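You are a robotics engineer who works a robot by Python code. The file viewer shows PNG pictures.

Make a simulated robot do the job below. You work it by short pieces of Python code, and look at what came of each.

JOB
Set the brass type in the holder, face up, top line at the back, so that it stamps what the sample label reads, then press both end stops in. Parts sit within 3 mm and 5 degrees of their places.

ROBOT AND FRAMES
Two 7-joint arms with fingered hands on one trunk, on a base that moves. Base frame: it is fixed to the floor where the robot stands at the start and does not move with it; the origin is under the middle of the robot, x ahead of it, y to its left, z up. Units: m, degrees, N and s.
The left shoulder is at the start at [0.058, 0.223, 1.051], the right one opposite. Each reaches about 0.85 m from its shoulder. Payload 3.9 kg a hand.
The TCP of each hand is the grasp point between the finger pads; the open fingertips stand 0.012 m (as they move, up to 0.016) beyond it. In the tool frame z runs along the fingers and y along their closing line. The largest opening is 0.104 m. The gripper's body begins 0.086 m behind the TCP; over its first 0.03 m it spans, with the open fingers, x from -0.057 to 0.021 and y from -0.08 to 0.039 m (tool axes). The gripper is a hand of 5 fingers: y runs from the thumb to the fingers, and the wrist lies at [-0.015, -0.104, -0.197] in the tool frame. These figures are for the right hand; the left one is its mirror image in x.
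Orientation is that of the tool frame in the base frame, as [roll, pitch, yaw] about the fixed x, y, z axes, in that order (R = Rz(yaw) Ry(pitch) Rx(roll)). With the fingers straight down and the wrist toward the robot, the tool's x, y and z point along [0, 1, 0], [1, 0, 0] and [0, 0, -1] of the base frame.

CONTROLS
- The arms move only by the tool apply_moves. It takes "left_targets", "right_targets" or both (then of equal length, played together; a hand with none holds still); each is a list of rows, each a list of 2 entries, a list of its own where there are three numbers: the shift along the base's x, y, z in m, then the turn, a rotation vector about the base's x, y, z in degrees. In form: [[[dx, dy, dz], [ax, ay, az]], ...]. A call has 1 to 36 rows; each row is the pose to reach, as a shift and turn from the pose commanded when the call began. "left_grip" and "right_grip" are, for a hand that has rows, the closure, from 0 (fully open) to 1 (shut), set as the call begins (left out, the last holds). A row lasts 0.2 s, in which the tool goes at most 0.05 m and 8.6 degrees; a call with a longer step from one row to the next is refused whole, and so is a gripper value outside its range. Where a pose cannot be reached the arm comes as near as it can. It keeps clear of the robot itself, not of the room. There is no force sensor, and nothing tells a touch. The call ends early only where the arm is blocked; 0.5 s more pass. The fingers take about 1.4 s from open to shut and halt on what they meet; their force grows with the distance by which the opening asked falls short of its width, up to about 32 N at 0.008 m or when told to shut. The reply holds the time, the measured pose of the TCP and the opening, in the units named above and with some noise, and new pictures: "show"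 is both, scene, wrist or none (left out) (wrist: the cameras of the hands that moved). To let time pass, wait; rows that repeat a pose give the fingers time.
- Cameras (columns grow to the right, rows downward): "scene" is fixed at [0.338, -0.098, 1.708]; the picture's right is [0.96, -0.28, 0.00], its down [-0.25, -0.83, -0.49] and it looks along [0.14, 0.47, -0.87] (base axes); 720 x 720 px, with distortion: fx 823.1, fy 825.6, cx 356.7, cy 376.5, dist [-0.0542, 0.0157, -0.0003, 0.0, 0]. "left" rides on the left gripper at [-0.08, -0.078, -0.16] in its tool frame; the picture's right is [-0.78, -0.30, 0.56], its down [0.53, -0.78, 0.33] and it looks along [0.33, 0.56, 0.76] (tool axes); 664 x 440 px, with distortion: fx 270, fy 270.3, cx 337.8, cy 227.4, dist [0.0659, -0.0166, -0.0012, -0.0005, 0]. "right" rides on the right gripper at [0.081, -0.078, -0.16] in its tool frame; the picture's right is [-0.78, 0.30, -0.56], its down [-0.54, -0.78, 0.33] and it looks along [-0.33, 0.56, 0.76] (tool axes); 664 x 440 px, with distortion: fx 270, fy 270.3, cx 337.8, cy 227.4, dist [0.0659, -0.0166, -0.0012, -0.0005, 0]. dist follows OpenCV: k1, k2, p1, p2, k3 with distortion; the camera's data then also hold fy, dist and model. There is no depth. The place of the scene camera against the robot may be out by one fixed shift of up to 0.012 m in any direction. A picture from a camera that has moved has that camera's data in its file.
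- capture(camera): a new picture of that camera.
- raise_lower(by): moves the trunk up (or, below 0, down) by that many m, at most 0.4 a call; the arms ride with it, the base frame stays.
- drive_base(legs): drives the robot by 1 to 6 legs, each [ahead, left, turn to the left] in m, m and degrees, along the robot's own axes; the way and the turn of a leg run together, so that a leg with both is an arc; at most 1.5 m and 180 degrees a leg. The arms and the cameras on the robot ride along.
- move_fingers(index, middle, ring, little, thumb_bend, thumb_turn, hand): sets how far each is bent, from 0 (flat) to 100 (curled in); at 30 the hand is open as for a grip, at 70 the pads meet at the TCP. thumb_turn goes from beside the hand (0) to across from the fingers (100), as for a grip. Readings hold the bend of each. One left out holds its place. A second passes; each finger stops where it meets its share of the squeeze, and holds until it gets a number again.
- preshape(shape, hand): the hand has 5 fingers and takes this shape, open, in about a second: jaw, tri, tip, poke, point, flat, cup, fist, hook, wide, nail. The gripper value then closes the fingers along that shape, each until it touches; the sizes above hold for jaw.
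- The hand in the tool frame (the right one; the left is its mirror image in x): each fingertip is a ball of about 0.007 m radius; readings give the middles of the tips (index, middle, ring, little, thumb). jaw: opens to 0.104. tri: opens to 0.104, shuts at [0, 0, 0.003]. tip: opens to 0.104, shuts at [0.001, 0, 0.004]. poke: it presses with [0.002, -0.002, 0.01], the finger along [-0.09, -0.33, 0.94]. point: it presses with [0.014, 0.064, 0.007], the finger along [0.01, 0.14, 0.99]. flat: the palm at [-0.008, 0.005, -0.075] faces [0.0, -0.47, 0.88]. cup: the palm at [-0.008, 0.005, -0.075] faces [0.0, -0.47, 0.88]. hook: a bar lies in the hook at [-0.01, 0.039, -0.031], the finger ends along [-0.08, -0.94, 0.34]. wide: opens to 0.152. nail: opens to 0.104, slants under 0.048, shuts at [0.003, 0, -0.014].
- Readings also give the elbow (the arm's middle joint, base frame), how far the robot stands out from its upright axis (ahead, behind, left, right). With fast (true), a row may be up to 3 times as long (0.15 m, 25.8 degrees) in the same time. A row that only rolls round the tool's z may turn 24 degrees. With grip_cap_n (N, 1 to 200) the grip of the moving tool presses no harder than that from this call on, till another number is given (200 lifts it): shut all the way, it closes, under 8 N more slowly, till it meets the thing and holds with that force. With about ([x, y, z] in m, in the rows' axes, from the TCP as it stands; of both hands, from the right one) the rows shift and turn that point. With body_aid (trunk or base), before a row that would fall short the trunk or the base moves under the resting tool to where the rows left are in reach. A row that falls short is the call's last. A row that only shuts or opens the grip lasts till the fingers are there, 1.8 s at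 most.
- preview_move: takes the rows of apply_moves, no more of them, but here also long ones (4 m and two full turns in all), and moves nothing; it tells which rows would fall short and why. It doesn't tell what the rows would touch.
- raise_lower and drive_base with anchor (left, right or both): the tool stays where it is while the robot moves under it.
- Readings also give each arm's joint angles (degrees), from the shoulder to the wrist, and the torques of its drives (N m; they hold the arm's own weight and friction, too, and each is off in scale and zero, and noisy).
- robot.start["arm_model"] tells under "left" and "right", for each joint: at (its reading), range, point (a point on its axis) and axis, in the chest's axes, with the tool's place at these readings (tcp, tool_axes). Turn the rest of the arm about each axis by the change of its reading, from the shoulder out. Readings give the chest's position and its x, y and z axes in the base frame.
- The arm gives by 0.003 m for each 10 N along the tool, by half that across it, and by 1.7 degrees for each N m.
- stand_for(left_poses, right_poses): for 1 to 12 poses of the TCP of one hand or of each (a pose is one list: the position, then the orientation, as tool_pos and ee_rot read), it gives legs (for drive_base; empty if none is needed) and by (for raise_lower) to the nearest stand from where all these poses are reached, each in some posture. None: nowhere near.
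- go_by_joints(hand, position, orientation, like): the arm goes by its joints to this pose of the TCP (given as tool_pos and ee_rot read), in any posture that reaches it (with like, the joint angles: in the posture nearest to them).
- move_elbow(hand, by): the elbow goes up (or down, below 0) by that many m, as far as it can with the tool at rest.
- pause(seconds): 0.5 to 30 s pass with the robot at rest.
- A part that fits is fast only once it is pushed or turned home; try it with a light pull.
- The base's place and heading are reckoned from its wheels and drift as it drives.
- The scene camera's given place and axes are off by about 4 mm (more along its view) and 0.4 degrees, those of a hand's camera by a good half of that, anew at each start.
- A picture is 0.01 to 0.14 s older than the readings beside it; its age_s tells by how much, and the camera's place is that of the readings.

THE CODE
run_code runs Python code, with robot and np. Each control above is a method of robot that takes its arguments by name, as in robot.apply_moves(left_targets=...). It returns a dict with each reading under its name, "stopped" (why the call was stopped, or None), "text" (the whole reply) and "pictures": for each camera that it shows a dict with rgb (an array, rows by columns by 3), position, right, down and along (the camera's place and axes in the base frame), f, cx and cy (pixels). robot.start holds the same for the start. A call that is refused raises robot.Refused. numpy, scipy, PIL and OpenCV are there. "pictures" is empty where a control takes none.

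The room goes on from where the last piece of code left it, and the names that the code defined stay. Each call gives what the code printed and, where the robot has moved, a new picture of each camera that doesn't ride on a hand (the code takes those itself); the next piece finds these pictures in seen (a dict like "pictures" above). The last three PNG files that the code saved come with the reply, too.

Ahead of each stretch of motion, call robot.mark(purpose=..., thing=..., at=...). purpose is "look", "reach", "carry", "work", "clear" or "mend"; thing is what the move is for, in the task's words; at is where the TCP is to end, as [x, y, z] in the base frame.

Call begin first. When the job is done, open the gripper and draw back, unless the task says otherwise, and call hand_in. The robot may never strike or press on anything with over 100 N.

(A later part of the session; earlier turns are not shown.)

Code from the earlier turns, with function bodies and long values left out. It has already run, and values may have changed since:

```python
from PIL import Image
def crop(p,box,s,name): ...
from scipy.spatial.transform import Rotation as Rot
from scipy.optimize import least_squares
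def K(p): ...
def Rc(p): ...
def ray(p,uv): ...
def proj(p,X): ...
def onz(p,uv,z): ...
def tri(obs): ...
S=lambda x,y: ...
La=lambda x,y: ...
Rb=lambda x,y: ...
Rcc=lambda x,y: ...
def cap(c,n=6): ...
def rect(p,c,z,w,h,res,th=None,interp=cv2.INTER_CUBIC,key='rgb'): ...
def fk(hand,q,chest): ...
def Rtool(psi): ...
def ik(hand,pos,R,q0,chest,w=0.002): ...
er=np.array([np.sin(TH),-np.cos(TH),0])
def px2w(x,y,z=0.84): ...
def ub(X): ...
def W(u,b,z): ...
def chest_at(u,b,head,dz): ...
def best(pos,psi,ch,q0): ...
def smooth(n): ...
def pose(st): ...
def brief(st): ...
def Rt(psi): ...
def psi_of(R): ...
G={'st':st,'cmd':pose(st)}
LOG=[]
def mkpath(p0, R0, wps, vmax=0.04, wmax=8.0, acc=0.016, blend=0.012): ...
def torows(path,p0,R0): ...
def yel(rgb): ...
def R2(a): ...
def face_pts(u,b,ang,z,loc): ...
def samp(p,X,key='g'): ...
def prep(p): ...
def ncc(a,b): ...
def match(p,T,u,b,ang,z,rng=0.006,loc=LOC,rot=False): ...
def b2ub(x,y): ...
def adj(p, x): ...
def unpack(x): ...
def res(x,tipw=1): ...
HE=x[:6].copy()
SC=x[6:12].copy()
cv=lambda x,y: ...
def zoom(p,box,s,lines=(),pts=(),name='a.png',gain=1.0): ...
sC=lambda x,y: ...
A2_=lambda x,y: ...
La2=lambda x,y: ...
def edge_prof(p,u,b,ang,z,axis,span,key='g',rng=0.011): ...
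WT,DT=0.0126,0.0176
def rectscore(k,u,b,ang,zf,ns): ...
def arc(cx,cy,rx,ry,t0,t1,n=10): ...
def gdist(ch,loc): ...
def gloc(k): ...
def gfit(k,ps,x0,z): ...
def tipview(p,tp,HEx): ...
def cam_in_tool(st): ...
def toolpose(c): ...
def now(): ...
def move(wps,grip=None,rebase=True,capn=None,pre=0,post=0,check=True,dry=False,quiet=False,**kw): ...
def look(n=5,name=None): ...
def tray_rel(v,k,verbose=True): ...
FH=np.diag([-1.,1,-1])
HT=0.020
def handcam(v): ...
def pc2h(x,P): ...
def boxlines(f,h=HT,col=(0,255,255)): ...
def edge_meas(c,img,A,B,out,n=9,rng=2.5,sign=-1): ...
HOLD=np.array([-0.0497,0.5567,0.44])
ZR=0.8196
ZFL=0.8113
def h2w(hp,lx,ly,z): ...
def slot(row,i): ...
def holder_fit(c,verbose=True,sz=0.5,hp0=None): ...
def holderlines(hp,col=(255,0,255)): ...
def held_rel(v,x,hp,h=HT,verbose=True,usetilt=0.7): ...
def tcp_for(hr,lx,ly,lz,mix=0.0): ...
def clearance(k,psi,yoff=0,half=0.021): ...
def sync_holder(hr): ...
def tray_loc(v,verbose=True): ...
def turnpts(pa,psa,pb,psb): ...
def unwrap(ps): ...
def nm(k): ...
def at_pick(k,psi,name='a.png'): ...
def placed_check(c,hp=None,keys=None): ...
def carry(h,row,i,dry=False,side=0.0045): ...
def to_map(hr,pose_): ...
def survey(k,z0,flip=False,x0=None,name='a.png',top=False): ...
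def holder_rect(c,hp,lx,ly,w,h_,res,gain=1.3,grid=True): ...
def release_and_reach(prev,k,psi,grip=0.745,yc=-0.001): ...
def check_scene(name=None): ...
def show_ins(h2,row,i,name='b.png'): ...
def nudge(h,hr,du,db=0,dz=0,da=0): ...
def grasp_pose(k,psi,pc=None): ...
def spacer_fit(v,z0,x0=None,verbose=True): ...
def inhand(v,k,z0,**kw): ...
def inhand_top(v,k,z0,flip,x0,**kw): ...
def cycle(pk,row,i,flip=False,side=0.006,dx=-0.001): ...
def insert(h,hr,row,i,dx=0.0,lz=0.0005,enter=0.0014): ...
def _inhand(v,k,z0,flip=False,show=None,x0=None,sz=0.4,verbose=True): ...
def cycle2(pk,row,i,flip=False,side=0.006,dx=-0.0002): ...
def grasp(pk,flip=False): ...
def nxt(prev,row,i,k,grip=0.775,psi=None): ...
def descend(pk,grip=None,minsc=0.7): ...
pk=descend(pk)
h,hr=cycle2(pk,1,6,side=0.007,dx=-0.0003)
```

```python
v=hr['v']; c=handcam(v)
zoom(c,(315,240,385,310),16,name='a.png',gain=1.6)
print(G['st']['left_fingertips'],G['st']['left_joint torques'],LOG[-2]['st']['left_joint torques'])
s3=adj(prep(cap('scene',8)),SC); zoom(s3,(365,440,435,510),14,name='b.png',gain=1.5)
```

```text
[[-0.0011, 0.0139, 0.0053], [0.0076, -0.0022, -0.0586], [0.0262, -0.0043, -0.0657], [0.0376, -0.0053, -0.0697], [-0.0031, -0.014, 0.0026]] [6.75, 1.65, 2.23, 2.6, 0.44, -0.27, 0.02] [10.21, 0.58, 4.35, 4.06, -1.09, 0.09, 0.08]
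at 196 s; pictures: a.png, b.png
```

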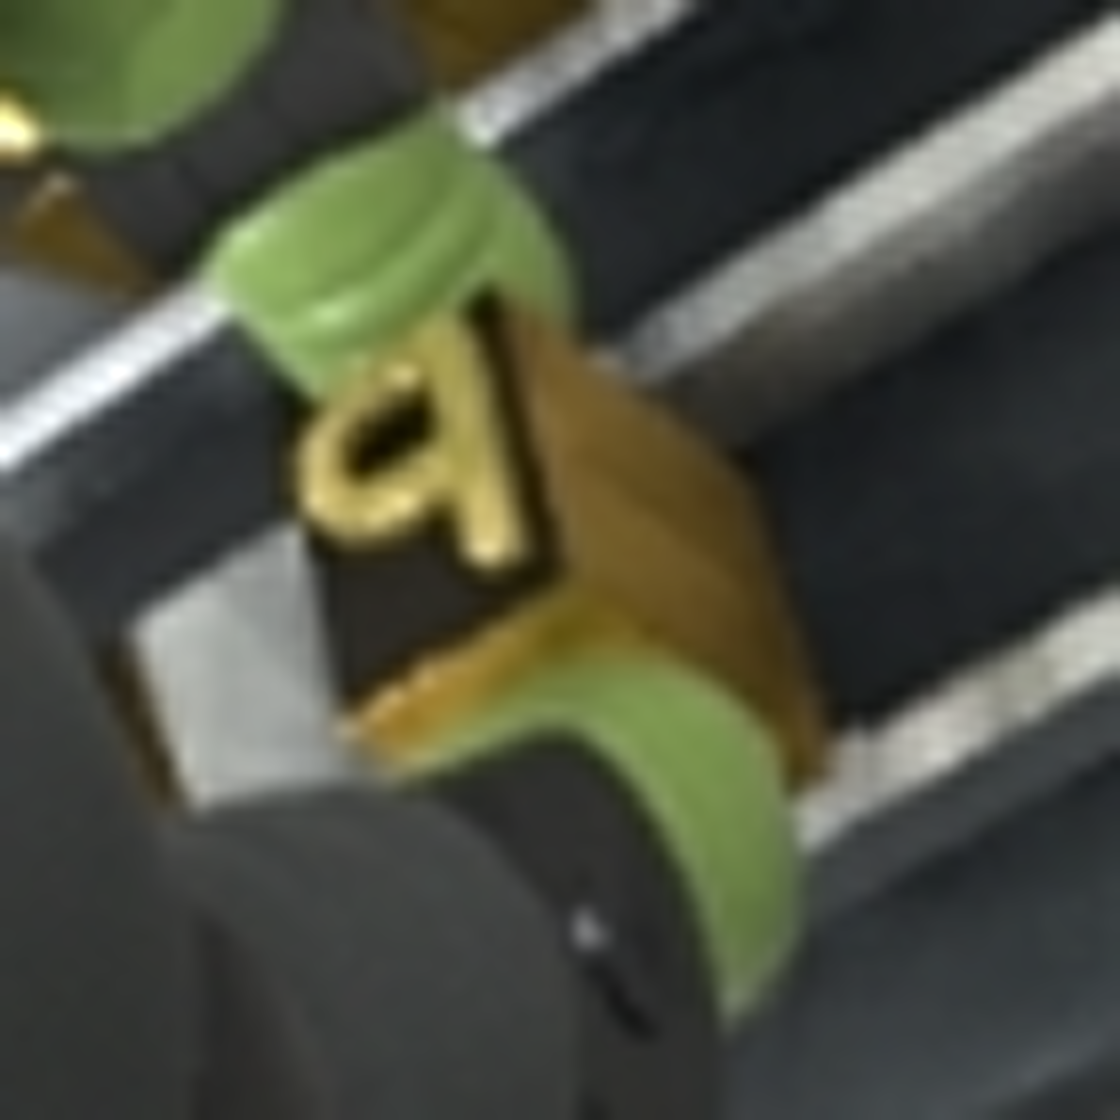

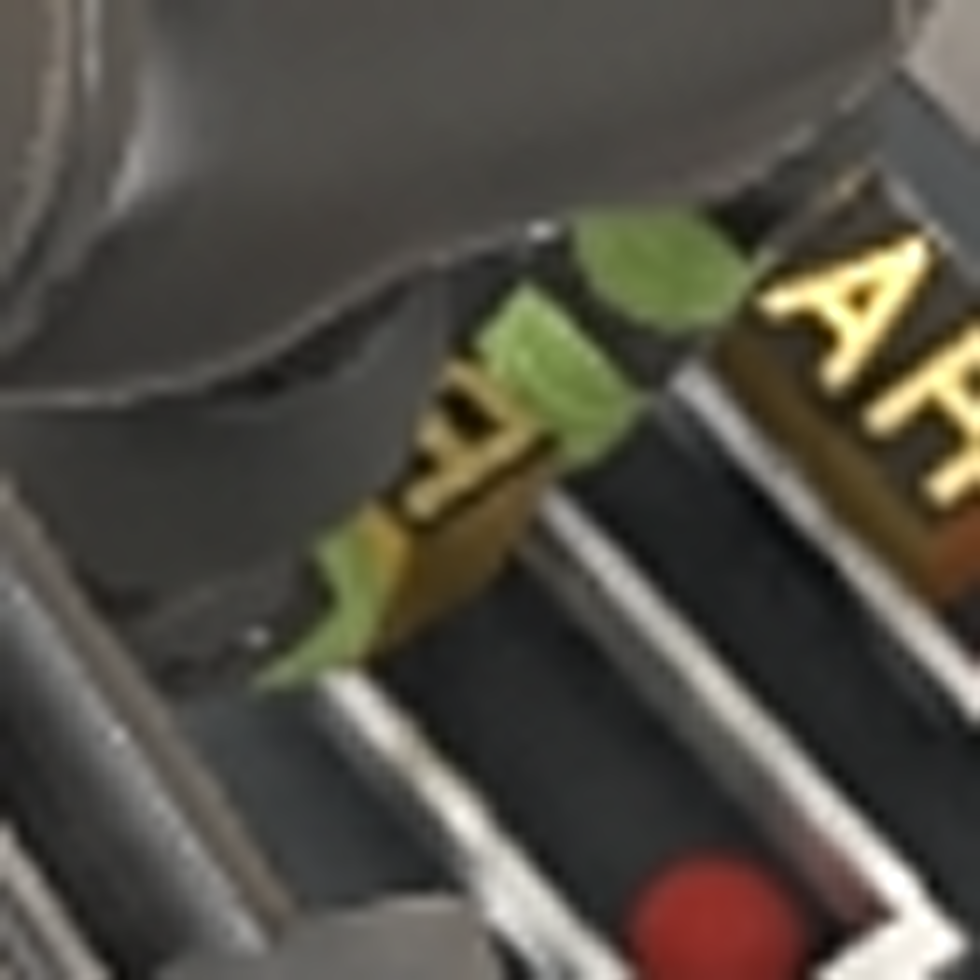

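```python
z16=lambda x,y:np.array([315+(x+.5)/16-.5,240+(y+.5)/16-.5])
w,d=WT/2,DT/2
def cornerfit(c,cor,x0,zp=None):
    P3=np.array([a for a,_ in cor]); UV=np.array([b for _,b in cor])
    f=lambda x:np.r_[((proj(c,pc2h(x,P3))-UV)/0.5).ravel(),(x[2]-x0[2])/(zp or 1.5)]
    o=least_squares(f,x0); return o.x,o.fun
cor=[((w,d,0),z16(497,285)),((w,-d,0),z16(570,575)),((-w,-d,0),z16(338,728)),((-w,d,0),z16(283,420)),((w,d,-HT),z16(742,468)),((w,-d,-HT),z16(832,770))]
x,r_=cornerfit(c,cor,np.array([0,2,3,-20,0,0.])); print(x.round(1),r_.round(1))
p,R=hr['p'],hr['R']; hp=hr['hp']
def toL(hr,x,P):
    X=hr['p']+pc2h(x,np.array(P))@(hr['R']@FH).T; hp=hr['hp']
    return np.c_[(ub(X)-hp[:2])@R2(hp[2]),X[:,2]-(hp[3]-ZR)-ZFL]*1e3
print(toL(hr,x,[(0,-d,-HT),(0,d,-HT),(0,-d,0),(0,d,0),(-w,0,-HT),(w,0,-HT)]).round(1))
print('tcp',toL(hr,np.zeros(6),[(0,0,0)]))
zoom(c,(315,240,385,310),12,lines=boxlines(lambda P:pc2h(x,P)),name='a.png',gain=1.6)
print({a:b.round(1) for a,b in placed_check(adj(v,HE),hp,keys=['A2','H','S2','N1']).items()})
```

```text
[  0.6   2.6   2.7 -15.7   0.2   2. ] [-0.4 -0.9 -0.   0.6  0.4 -0.2 -0.1  0.1  0.2  0.5  0.  -0.1 -0.2]
[[ 18.  -30.5   7.8]
 [ 17.7 -13.5   3.1]
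 [ 18.1 -25.1  27.1]
 [ 17.8  -8.2  22.4]
 [ 11.6 -22.1   5.5]
 [ 24.2 -21.9   5.4]]
tcp [[ 17.2801 -19.1991  21.9808]]
{'A2': array([-0.3, -0.1,  0.2,  1. ]), 'H': array([-0.1,  0.1, -0.9,  0.9]), 'N1': array([-0.5, -0.5, -3.1,  0.5]), 'S2': array([-0.8,  1.8, 12.4,  0.6])}
at 196 s; pictures: a.png
```

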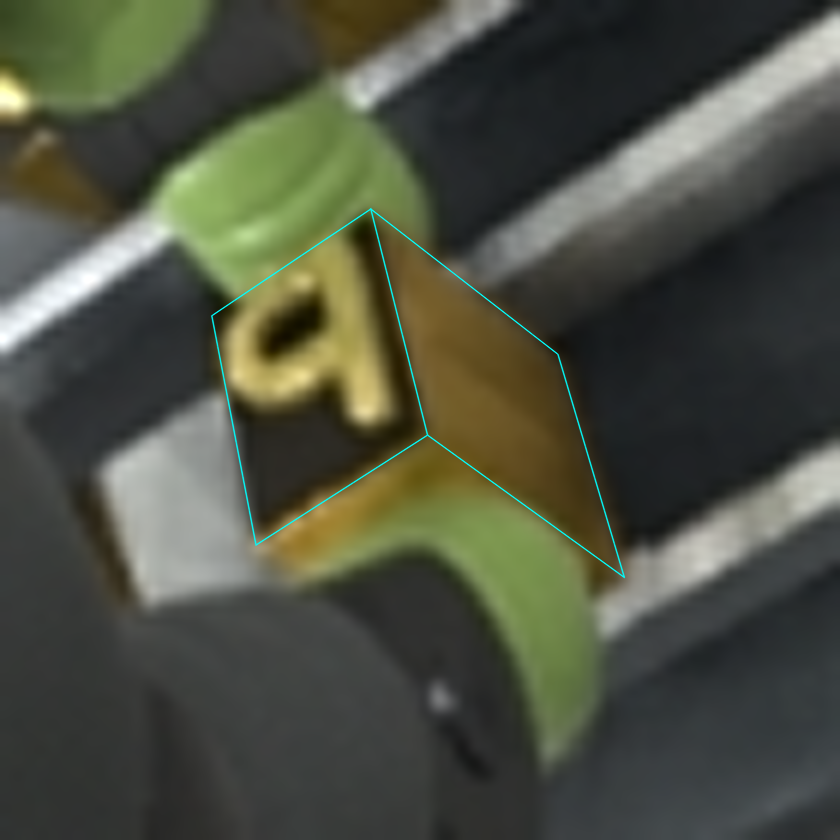

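```python
p,R=G['cmd']
robot.mark(purpose='mend',thing='brass type P',at=list(p))
move([(p+W(0.0007,0.0008,0.0055),R)],rebase=False,check=False)
v=look(name='P mend'); c=handcam(v); hp=holder_fit(adj(v,HE)); p,R=toolpose(v); hr=dict(p=p,R=R,hp=hp,v=v,x=x)
zoom(c,(315,240,385,310),16,name='a.png',gain=1.6); print(G['st']['left_fingertips'],toL(hr,np.zeros(6),[(0,0,0)]))
```

```text
t196.6 1 rows; err(u,b,z) [ 0.1 -1.4  0.1] (reading [ 1.2 -2.3 -0.4]) deg [-0.    0.01  0.06] at [-32.7 537.8 835.7] psi -0.8 w 0.0142 q [  28   33  -68  123    0 -102   90]
holder d(u,b,ang,z) [-0.16  0.17 -0.01  0.42] n rail/end 51 21 rms 0.17
[[-0.0016, 0.012, 0.004], [0.0083, -0.0027, -0.0586], [0.0262, -0.0043, -0.0657], [0.0376, -0.0053, -0.0697], [-0.0017, -0.0166, 0.0029]] [[ 17.0269 -19.2175  23.9652]]
at 197 s; pictures: scene, a.png
```

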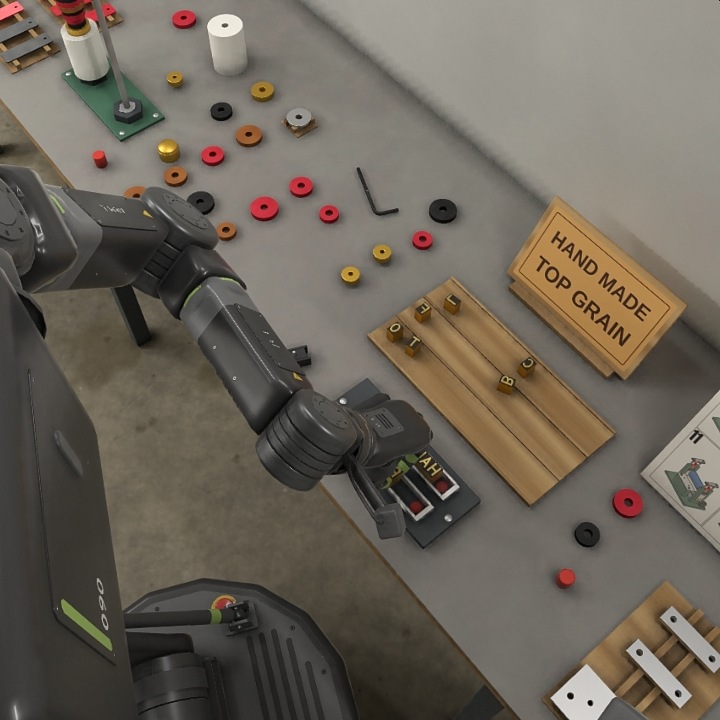

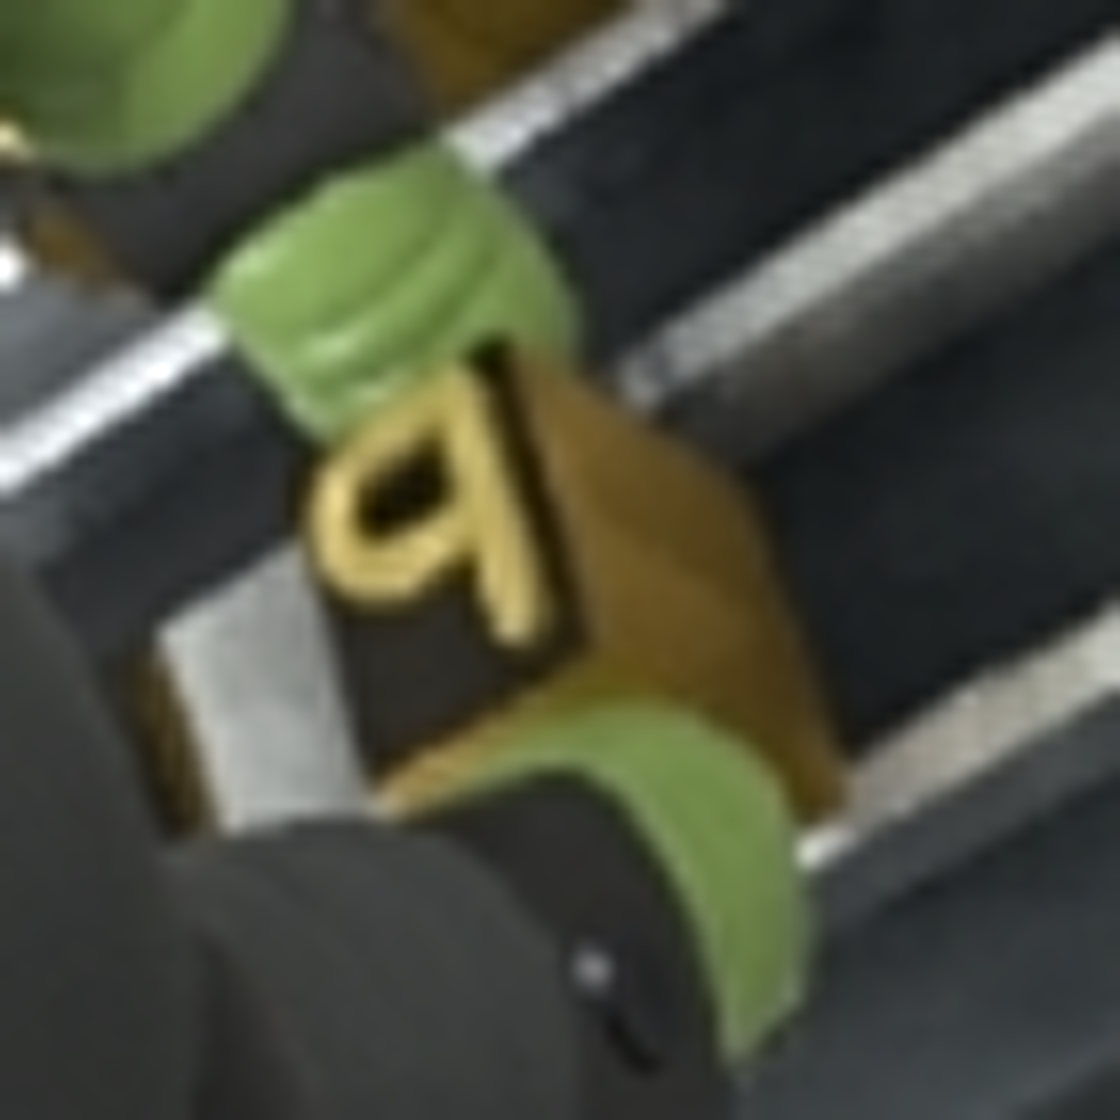

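```python
cor=[((w,d,0),z16(508,338)),((w,-d,0),z16(590,652)),((-w,-d,0),z16(368,798)),((-w,d,0),z16(295,470)),((w,d,-HT),z16(746,485)),((w,-d,-HT),z16(852,800))]
x,r_=cornerfit(c,cor,np.array([0,0,2.5,-10,0,0.])); print(x.round(1),r_.round(1)); hr['x']=x
print(toL(hr,x,[(0,-d,-HT),(0,d,-HT),(0,-d,0),(0,d,0),(-w,0,-HT),(w,0,-HT)]).round(1))
zoom(c,(315,240,385,310),12,lines=boxlines(lambda P:pc2h(x,P)),name='a.png',gain=1.6)
```

```text
[ -0.2   0.1   1.5 -10.4  -1.1   0.9] [-0.7 -1.   0.5  0.5 -0.  -0.  -0.4 -0.   0.5  0.3  0.   0.3 -0.7]
[[ 17.  -31.3   7.4]
 [ 17.1 -14.    4.2]
 [ 16.8 -27.7  27.1]
 [ 16.9 -10.4  23.9]
 [ 10.8 -22.7   5.7]
 [ 23.4 -22.7   5.9]]
at 197 s; pictures: a.png
```

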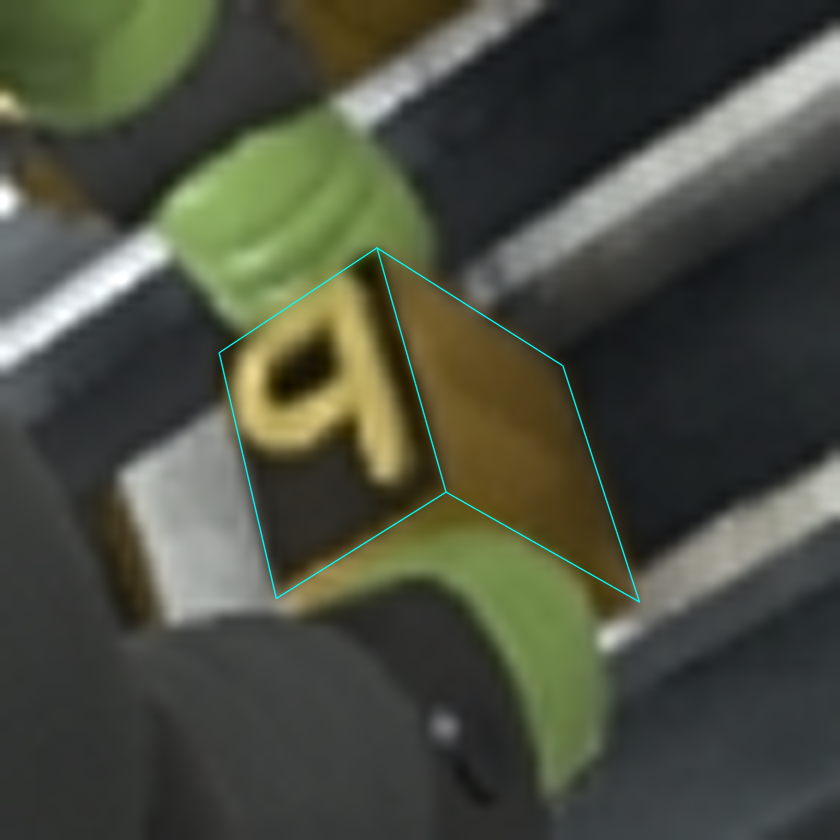

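```python
p,R=G['cmd']; dR=Rot.from_rotvec(er*6.5,degrees=True).as_matrix()
bot=p+R@FH@pc2h(x,[0,0,-HT]); nb=bot+W(0.0006,0.0029,0.0018)
move([(p+[0,0,0.0015],R),(nb-dR@(bot-p),dR@R)],rebase=False,blend=0.001)
v=look(name='P mend2'); c=handcam(v); hp=holder_fit(adj(v,HE)); p,R=toolpose(v); hr=dict(p=p,R=R,hp=hp,v=v,x=x)
zoom(c,(315,240,385,310),16,name='a.png',gain=1.6); print(G['st']['left_fingertips'],toL(hr,np.zeros(6),[(0,0,0)]))
```

```text
t197.7 3 rows; err(u,b,z) [-0.1 -1.1 -1.1] (reading [ 0.7 -1.   0.5]) deg [0.05 0.19 0.18] at [-32.3 538.8 836.6] psi -0.7 w 0.0149 q [  27   33  -72  123   -8 -103   91]
holder d(u,b,ang,z) [ 0.13 -0.77 -0.03 -0.59] n rail/end 60 21 rms 0.21
[[-0.0016, 0.012, 0.004], [0.0083, -0.0027, -0.0586], [0.0262, -0.0043, -0.0657], [0.0376, -0.0053, -0.0697], [0.0005, -0.0157, 0.0023]] [[ 17.1519 -17.2019  25.8848]]
at 198 s; pictures: scene, a.png
```

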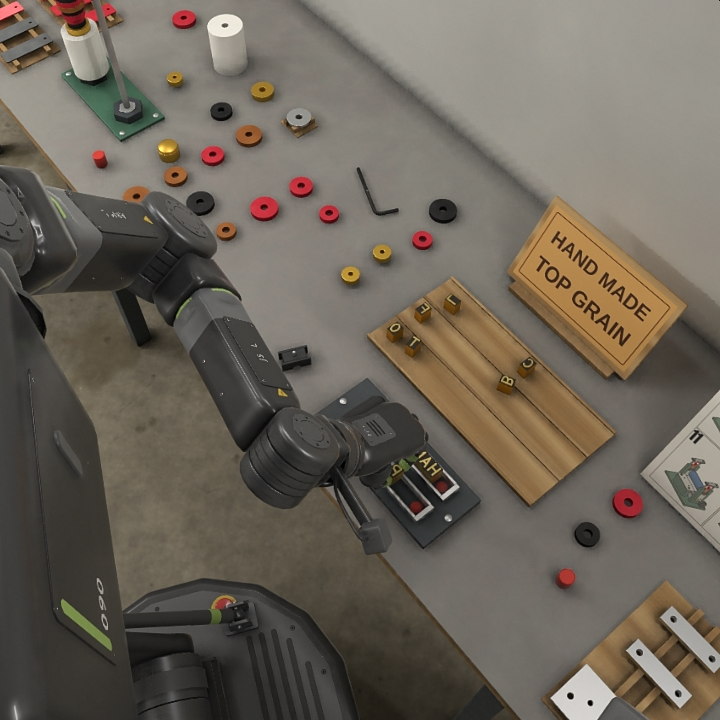

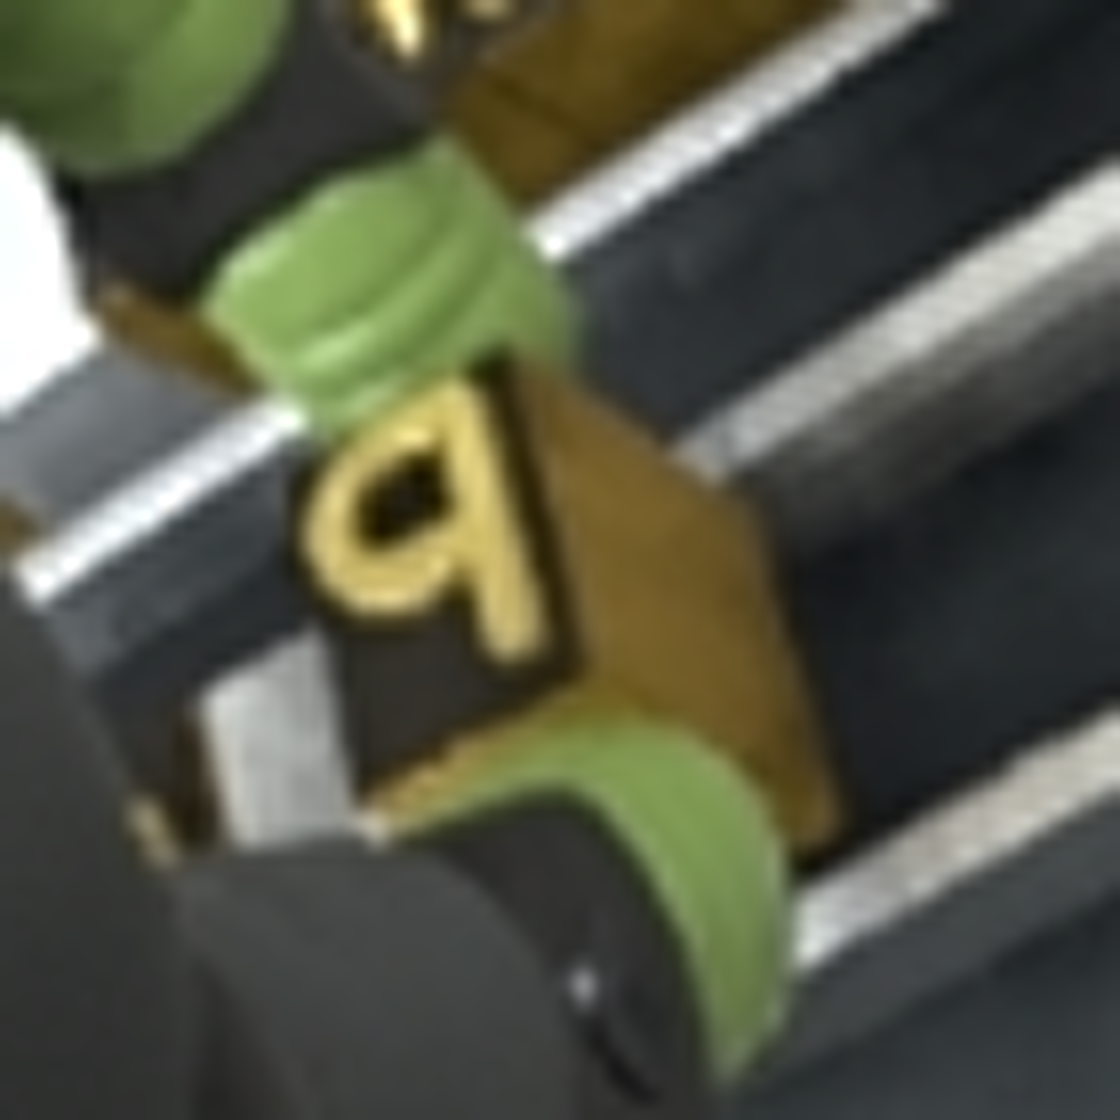

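```python
cor=[((w,d,0),z16(510,348)),((w,-d,0),z16(587,672)),((-w,-d,0),z16(362,815)),((-w,d,0),z16(290,478)),((w,d,-HT),z16(752,508)),((w,-d,-HT),z16(845,828))]
x,r_=cornerfit(c,cor,np.array([0,0,2,-10,0,0.])); print(x.round(1),r_.round(1)); hr['x']=x
Lc=toL(hr,x,[(0,-d,-HT),(0,d,-HT),(0,-d,0),(0,d,0),(-w,0,-HT),(w,0,-HT)]); print(Lc.round(1))
```

```text
[ -0.3  -0.6   1.9 -11.1  -0.5  -0.2] [-0.5 -0.3  0.4  0.4 -0.3 -0.4  0.3  0.2 -0.   0.1  0.1  0.  -0.1]
[[ 16.6 -28.4   8.5]
 [ 17.  -10.9   7. ]
 [ 16.6 -26.8  28.4]
 [ 17.   -9.2  27. ]
 [ 10.5 -19.5   7.8]
 [ 23.1 -19.8   7.8]]
at 198 s; pictures: none, as the robot has not moved
```

```python
p,R=G['cmd']
move([(p+W(0.0002,-0.0002,-0.0065),R,0.003)],rebase=False,check=False)
v=look(name='P mend3'); c=handcam(v); hp=holder_fit(adj(v,HE)); p,R=toolpose(v); hr=dict(p=p,R=R,hp=hp,v=v,x=x)
print(toL(hr,x,[(0,-d,-HT),(0,d,-HT),(0,-d,0),(0,d,0),(-w,0,-HT),(w,0,-HT)]).round(1),G['st']['left_fingertips'],G['st']['left_joint torques'])
G['im']=zoom(c,(310,240,390,320),9,lines=boxlines(lambda P:pc2h(x,P)),name=None,gain=1.5); show_ins(hr,1,6,'a.png')
```

```text
t198.6 3 rows; err(u,b,z) [ 4.1 -1.7 -1.2] (reading [2.5 0.3 0.2]) deg [0.04 0.14 0.1 ] at [-27.9 538.1 829.9] psi -0.7 w 0.0153 q [  26   32  -72  122   -9 -102   91]
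holder d(u,b,ang,z) [ 2.13 -1.12 -0.05 -0.48] n rail/end 54 21 rms 0.19
[[ 19.  -28.8   1.7]
 [ 19.4 -11.3   0.3]
 [ 19.  -27.2  21.6]
 [ 19.4  -9.7  20.2]
 [ 12.9 -19.9   1. ]
 [ 25.5 -20.2   1. ]] [[-0.0016, 0.012, 0.004], [0.0083, -0.0027, -0.0586], [0.0262, -0.0043, -0.0657], [0.0376, -0.0053, -0.0697], [0.0005, -0.0157, 0.0023]] [9.03, 0.2, 2.99, 3.81, -1.18, -0.02, 0.11]
at 199 s; pictures: scene, a.png
```

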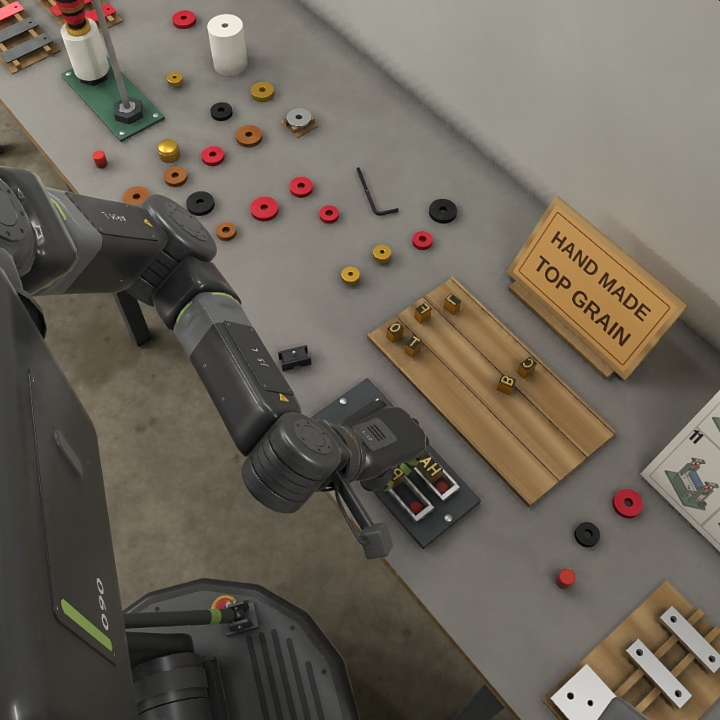

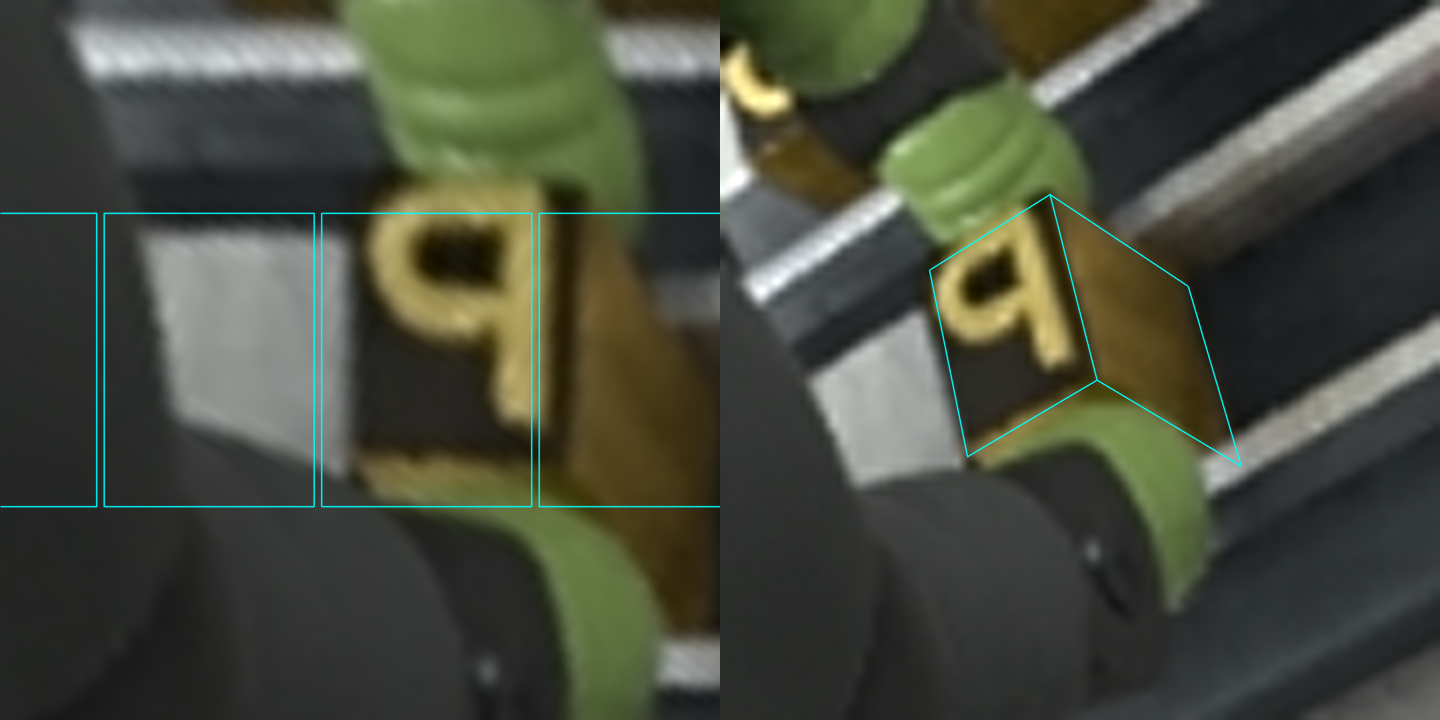

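```python
p,R=G['cmd']
move([(p+W(-0.0027,-0.0006,0.0002),R,0.002)],rebase=False,check=False)
v=look(name='P mend4'); c=handcam(v); hp=holder_fit(adj(v,HE)); p,R=toolpose(v); hr=dict(p=p,R=R,hp=hp,v=v,x=x)
print(toL(hr,x,[(0,-d,-HT),(0,d,-HT),(0,-d,0),(0,d,0),(-w,0,-HT),(w,0,-HT)]).round(1),G['st']['left_fingertips'],G['st']['left_joint torques'])
G['im']=zoom(c,(310,240,390,320),9,lines=boxlines(lambda P:pc2h(x,P)),name=None,gain=1.5); show_ins(hr,1,6,'a.png')
```

```text
t199.3 2 rows; err(u,b,z) [ 1.7 -1.  -0.8] (reading [ 1.5 -0.2 -0.7]) deg [-0.02  0.13  0.25] at [-33.  538.2 830.5] psi -0.6 w 0.0153 q [  26   33  -72  123   -9 -102   92]
holder d(u,b,ang,z) [ 1.02 -0.69  0.14 -0.24] n rail/end 56 21 rms 0.19
[[ 15.  -29.2   2.1]
 [ 15.4 -11.7   0.6]
 [ 15.  -27.6  22. ]
 [ 15.4 -10.   20.6]
 [  8.9 -20.3   1.3]
 [ 21.5 -20.6   1.4]] [[-0.0016, 0.012, 0.004], [0.0083, -0.0027, -0.0586], [0.0262, -0.0043, -0.0657], [0.0376, -0.0053, -0.0697], [-0.0005, -0.0155, 0.0024]] [8.84, 0.79, 3.83, 4.27, -1.1, -0.06, 0.03]
at 199 s; pictures: scene, a.png
```

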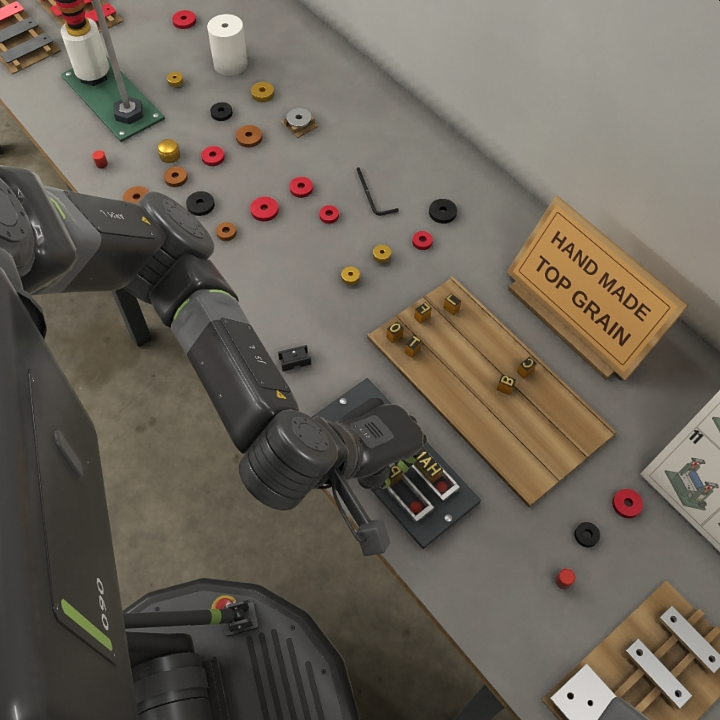

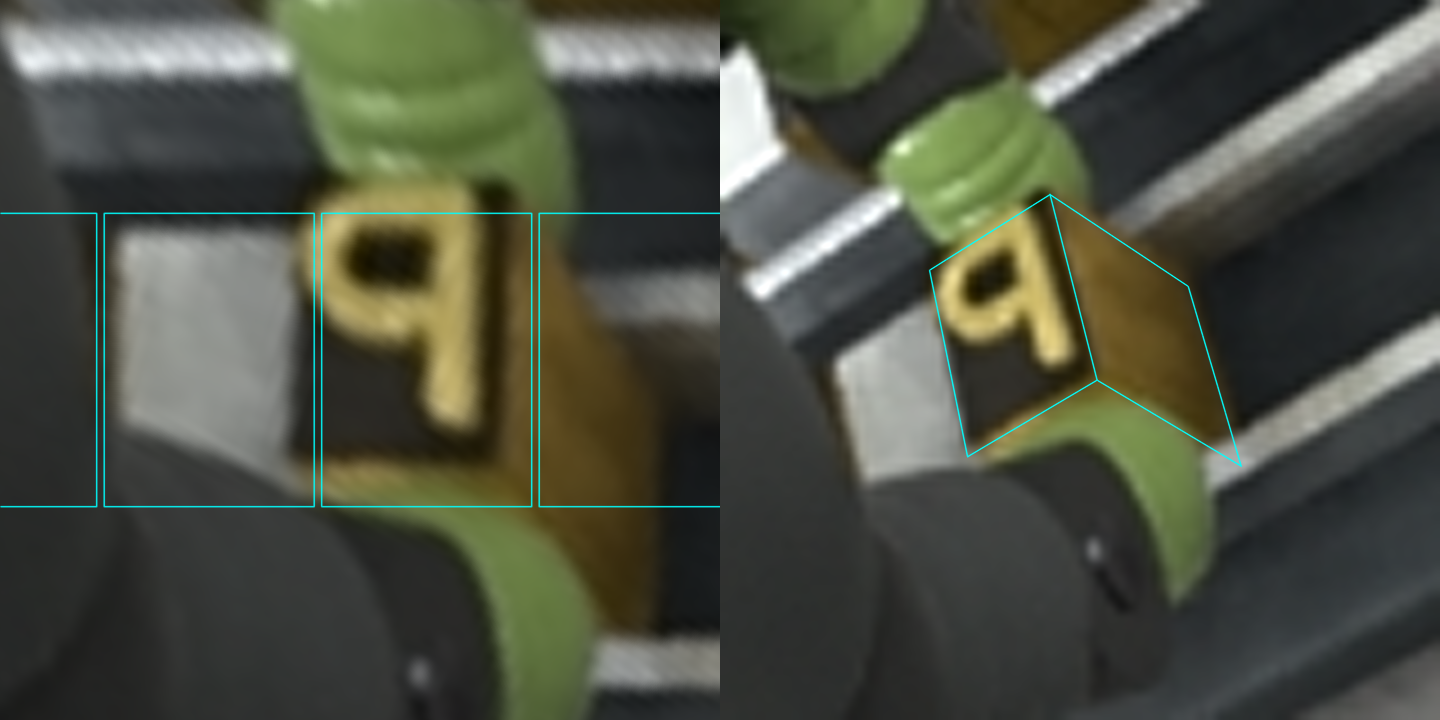

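```python
hr['x']=np.array([0,-1.5,0,0,0,0])
pk=nxt('P',1,6,'O')
c_=adj(prep(cap('scene',8)),SC); Image.fromarray(holder_rect(c_,np.r_[HOLD,ZR],0,0,0.165,0.08,0.00012,grid=False)).save('b.png')
```

```text
scene: hidden or changed []
t200.9 1 rows; err(u,b,z) [ 1.3 -1.3 -0.8] (reading [ 1.  -0.6 -0.7]) deg [0.01 0.18 0.26] at [-33.4 537.9 830.5] psi -0.6 w 0.0226 q [  26   33  -72  123   -9 -102   92]
clearance {'idx': (np.float64(7.1), 'F'), 'thb': (np.float64(22.4), 'T')}
t203.8 9 rows; err(u,b,z) [ 1.5 -2.2 -0.7] (reading [ 3.3 -1.9 -0.1]) deg [ 0.06 -0.12  0.13] at [-182.8  666.5  847.3] psi 1.6 w 0.0224 q [ 27  62 -56 118  18 -74  83]
  tray d(u,b,z) [-0.55 -0.08 -0.66] ['O', 'C', 'L', 'T', 'F'] rms px 0.18
  O score 0.92 vs map [-0.   0.  -1.4] needed shift (hand frame) [ -2.03   2.13 -21.8 ] chain err [-1.1 -2.7 -0. ] dpsi -1.5
scene: hidden or changed ['O?']
{'E': [(-0.3), (0.6), (-2.2), (0.9)], 'D2': [(-0.3), (0.5), (-1.7), (0.9)], 'A3': [(-0.4), (0.1), (-1.4), (1.0)], 'M': [(-0.2), (0.5), (-0.5), (1.0)], 'S1': [(-0.3), (0.6), (0.1), (0.9)], 'D1': [(-0.2), (0.6), (-0.8), (0.9)], 'N2': [(-0.2), (0.2), (-1.3), (0.9)], 'A2': [(-0.3), (-0.2), (0.0), (1.0)], 'H': [(-0.2), (0.0), (-1.0), (0.9)], 'N1': [(-0.6), (0.2), (-1.1), (0.9)], 'I': [(-0.4), (0.1), (1.0), (1.0)], 'A1': [(-0.6), (0.5), (0.3), (1.0)], 'R': [(-0.8), (-0.0), (-0.6), (0.9)], 'G': [(-0.8), (0.1), (0.1), (0.9)], 'S2': [(-0.8), (0.6), (0.3), (0.9)], 'P': [(-0.8), (0.2), (0.3), (0.9)]}
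at 204 s; pictures: scene, a.png, b.png
```

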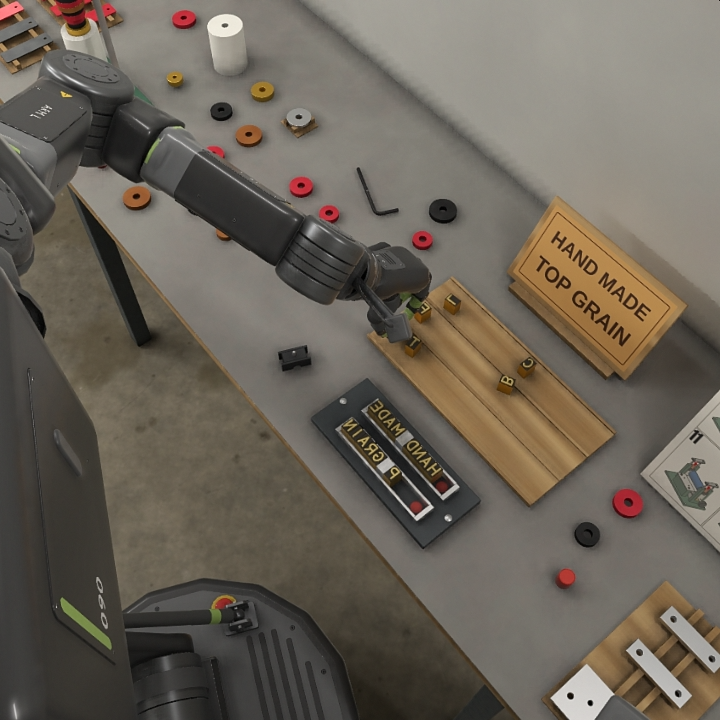

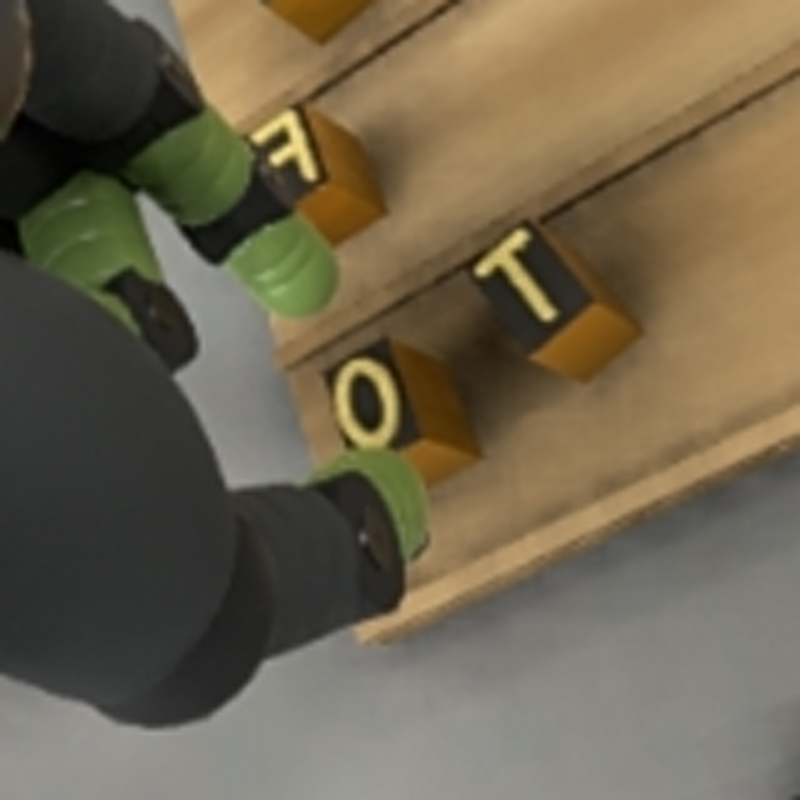

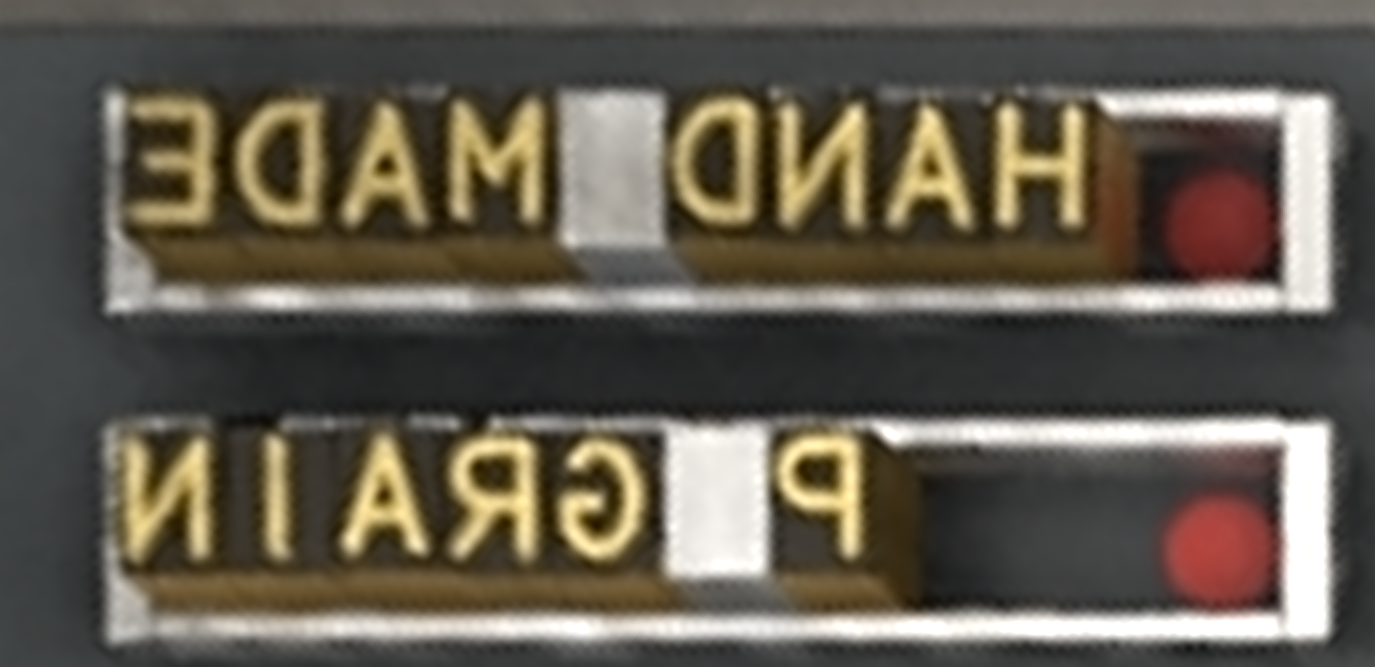

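```python
def mouth(h,hr,row,i,enter=0.0018):
    sl=slot(row,i); f=lambda *a:to_map(hr,tcp_for(hr,*a))
    move([(*f(sl[0]+enter,sl[1],0.0108),0.003)],rebase=False,check=False)
    return survey(h['k'],h['z0'],flip=h['flip'],x0=hr['x'],name='c.png')
def sink(h,hr,row,i,dx=-0.0004,lz=-0.0003):
    sl=slot(row,i)+[dx,0]; p,R=G['cmd']; off=p-to_map(hr,(hr['p'],hr['R']))[0]
    f=lambda *a:(lambda q:(q[0]+off,q[1]))(to_map(hr,tcp_for(hr,*a)))
    move([(*f(sl[0]+0.0018,sl[1],0.0095),0.002),(*f(sl[0]+0.0015,sl[1],0.006),0.003),(*f(sl[0],sl[1],lz+0.002,0.4),0.003),(*f(sl[0],sl[1],lz,0.4),0.003)],blend=0.001,rebase=False,check=False)
    h2=survey(h['k'],h['z0'],flip=h['flip'],x0=hr['x'],top=True,name=None); print('  slot',(slot(row,i)*1e3).round(2))
    show_ins(h2,row,i); return h2
pk['psi']=0.8; pk['Rg']=Rt(0.8)
pk=descend(pk); h=grasp(pk); hr=carry(h,1,7,side=0.006)
assert hr['sc']>0.85
hr=mouth(h,hr,1,7)
```

```text
t204.9 4 rows; err(u,b,z) [-0.   1.  -0.6] (reading [ 0.   2.3 -2.4]) deg [ 0.04  0.04 -0.17] at [-184.4  669.7  825.9] psi 0.6 w 0.0224 q [ 26  61 -56 115  16 -70  82]
  tray d(u,b,z) [-0.44  0.43 -0.26] ['O', 'C', 'L', 'T'] rms px 0.11
  O score 0.96 vs map [ 0.1 -0.   0.2] needed shift (hand frame) [-0.31 -0.63  0.06] chain err [ 0.7 -0.1 -0.4] dpsi 1.0
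t206.0 1 rows; err(u,b,z) [-0.2 -1.1  0.2] (reading [ 0.3 -0.1 -1.5]) deg [-0.   -0.09  0.03] at [-184.2  668.2  826.3] psi 0.7 w 0.0118 q [ 26  61 -56 115  16 -70  83]
O in hand [-1.41 -1.69  1.94 -2.17 -1.21  0.28] bottom [ -0.99  -2.45 -18.04] ncc 0.96 yc -2.2 edges [9, 10, 9]
  tips [-0.001, 0.0122, 0.004] [0.0003, -0.0166, 0.0029]
t208.7 11 rows; err(u,b,z) [-2.2 -0.9  1.8] (reading [-1.5 -0.3  1. ]) deg [ 0.05 -0.04 -0.  ] at [-14.8 537.8 844.5] psi 0.2 w 0.0117 q [  30   30  -70  122    2 -105   91]
O in hand [-1.14 -1.86  1.96 -2.04 -3.1   1.02] bottom [ -0.05  -2.56 -18.  ] ncc 0.94 yc -2.2 edges [13, 11, 7]
holder d(u,b,ang,z) [ 0.17 -0.3   0.    0.92] n rail/end 57 22 rms 0.22
  in holder: top [ 33.4  -20.71  34.19] bottom [ 33.49 -20.41  14.2 ] ang 0.7 tilt [ 0.8 -0.3]
t210.0 2 rows; err(u,b,z) [ 0.4  0.7 -0.3] (reading [-0.1  1.1  1. ]) deg [0.1  0.01 0.23] at [-16.7 539.2 839.8] psi -0.3 w 0.0118 q [  30   31  -70  122    1 -103   90]
O in hand [-0.97 -1.56  1.94 -3.44 -2.94  1.79] bottom [  0.08  -2.75 -17.99] ncc 0.95 yc -2.2 edges [13, 10, 6]
holder d(u,b,ang,z) [ 0.23 -0.29 -0.06  0.27] n rail/end 51 23 rms 0.21
  in holder: top [ 31.64 -18.95  30.19] bottom [ 31.65 -18.98  10.19] ang 1.1 tilt [-0.2 -0.2]
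at 210 s; pictures: scene, a.png, c.png
```

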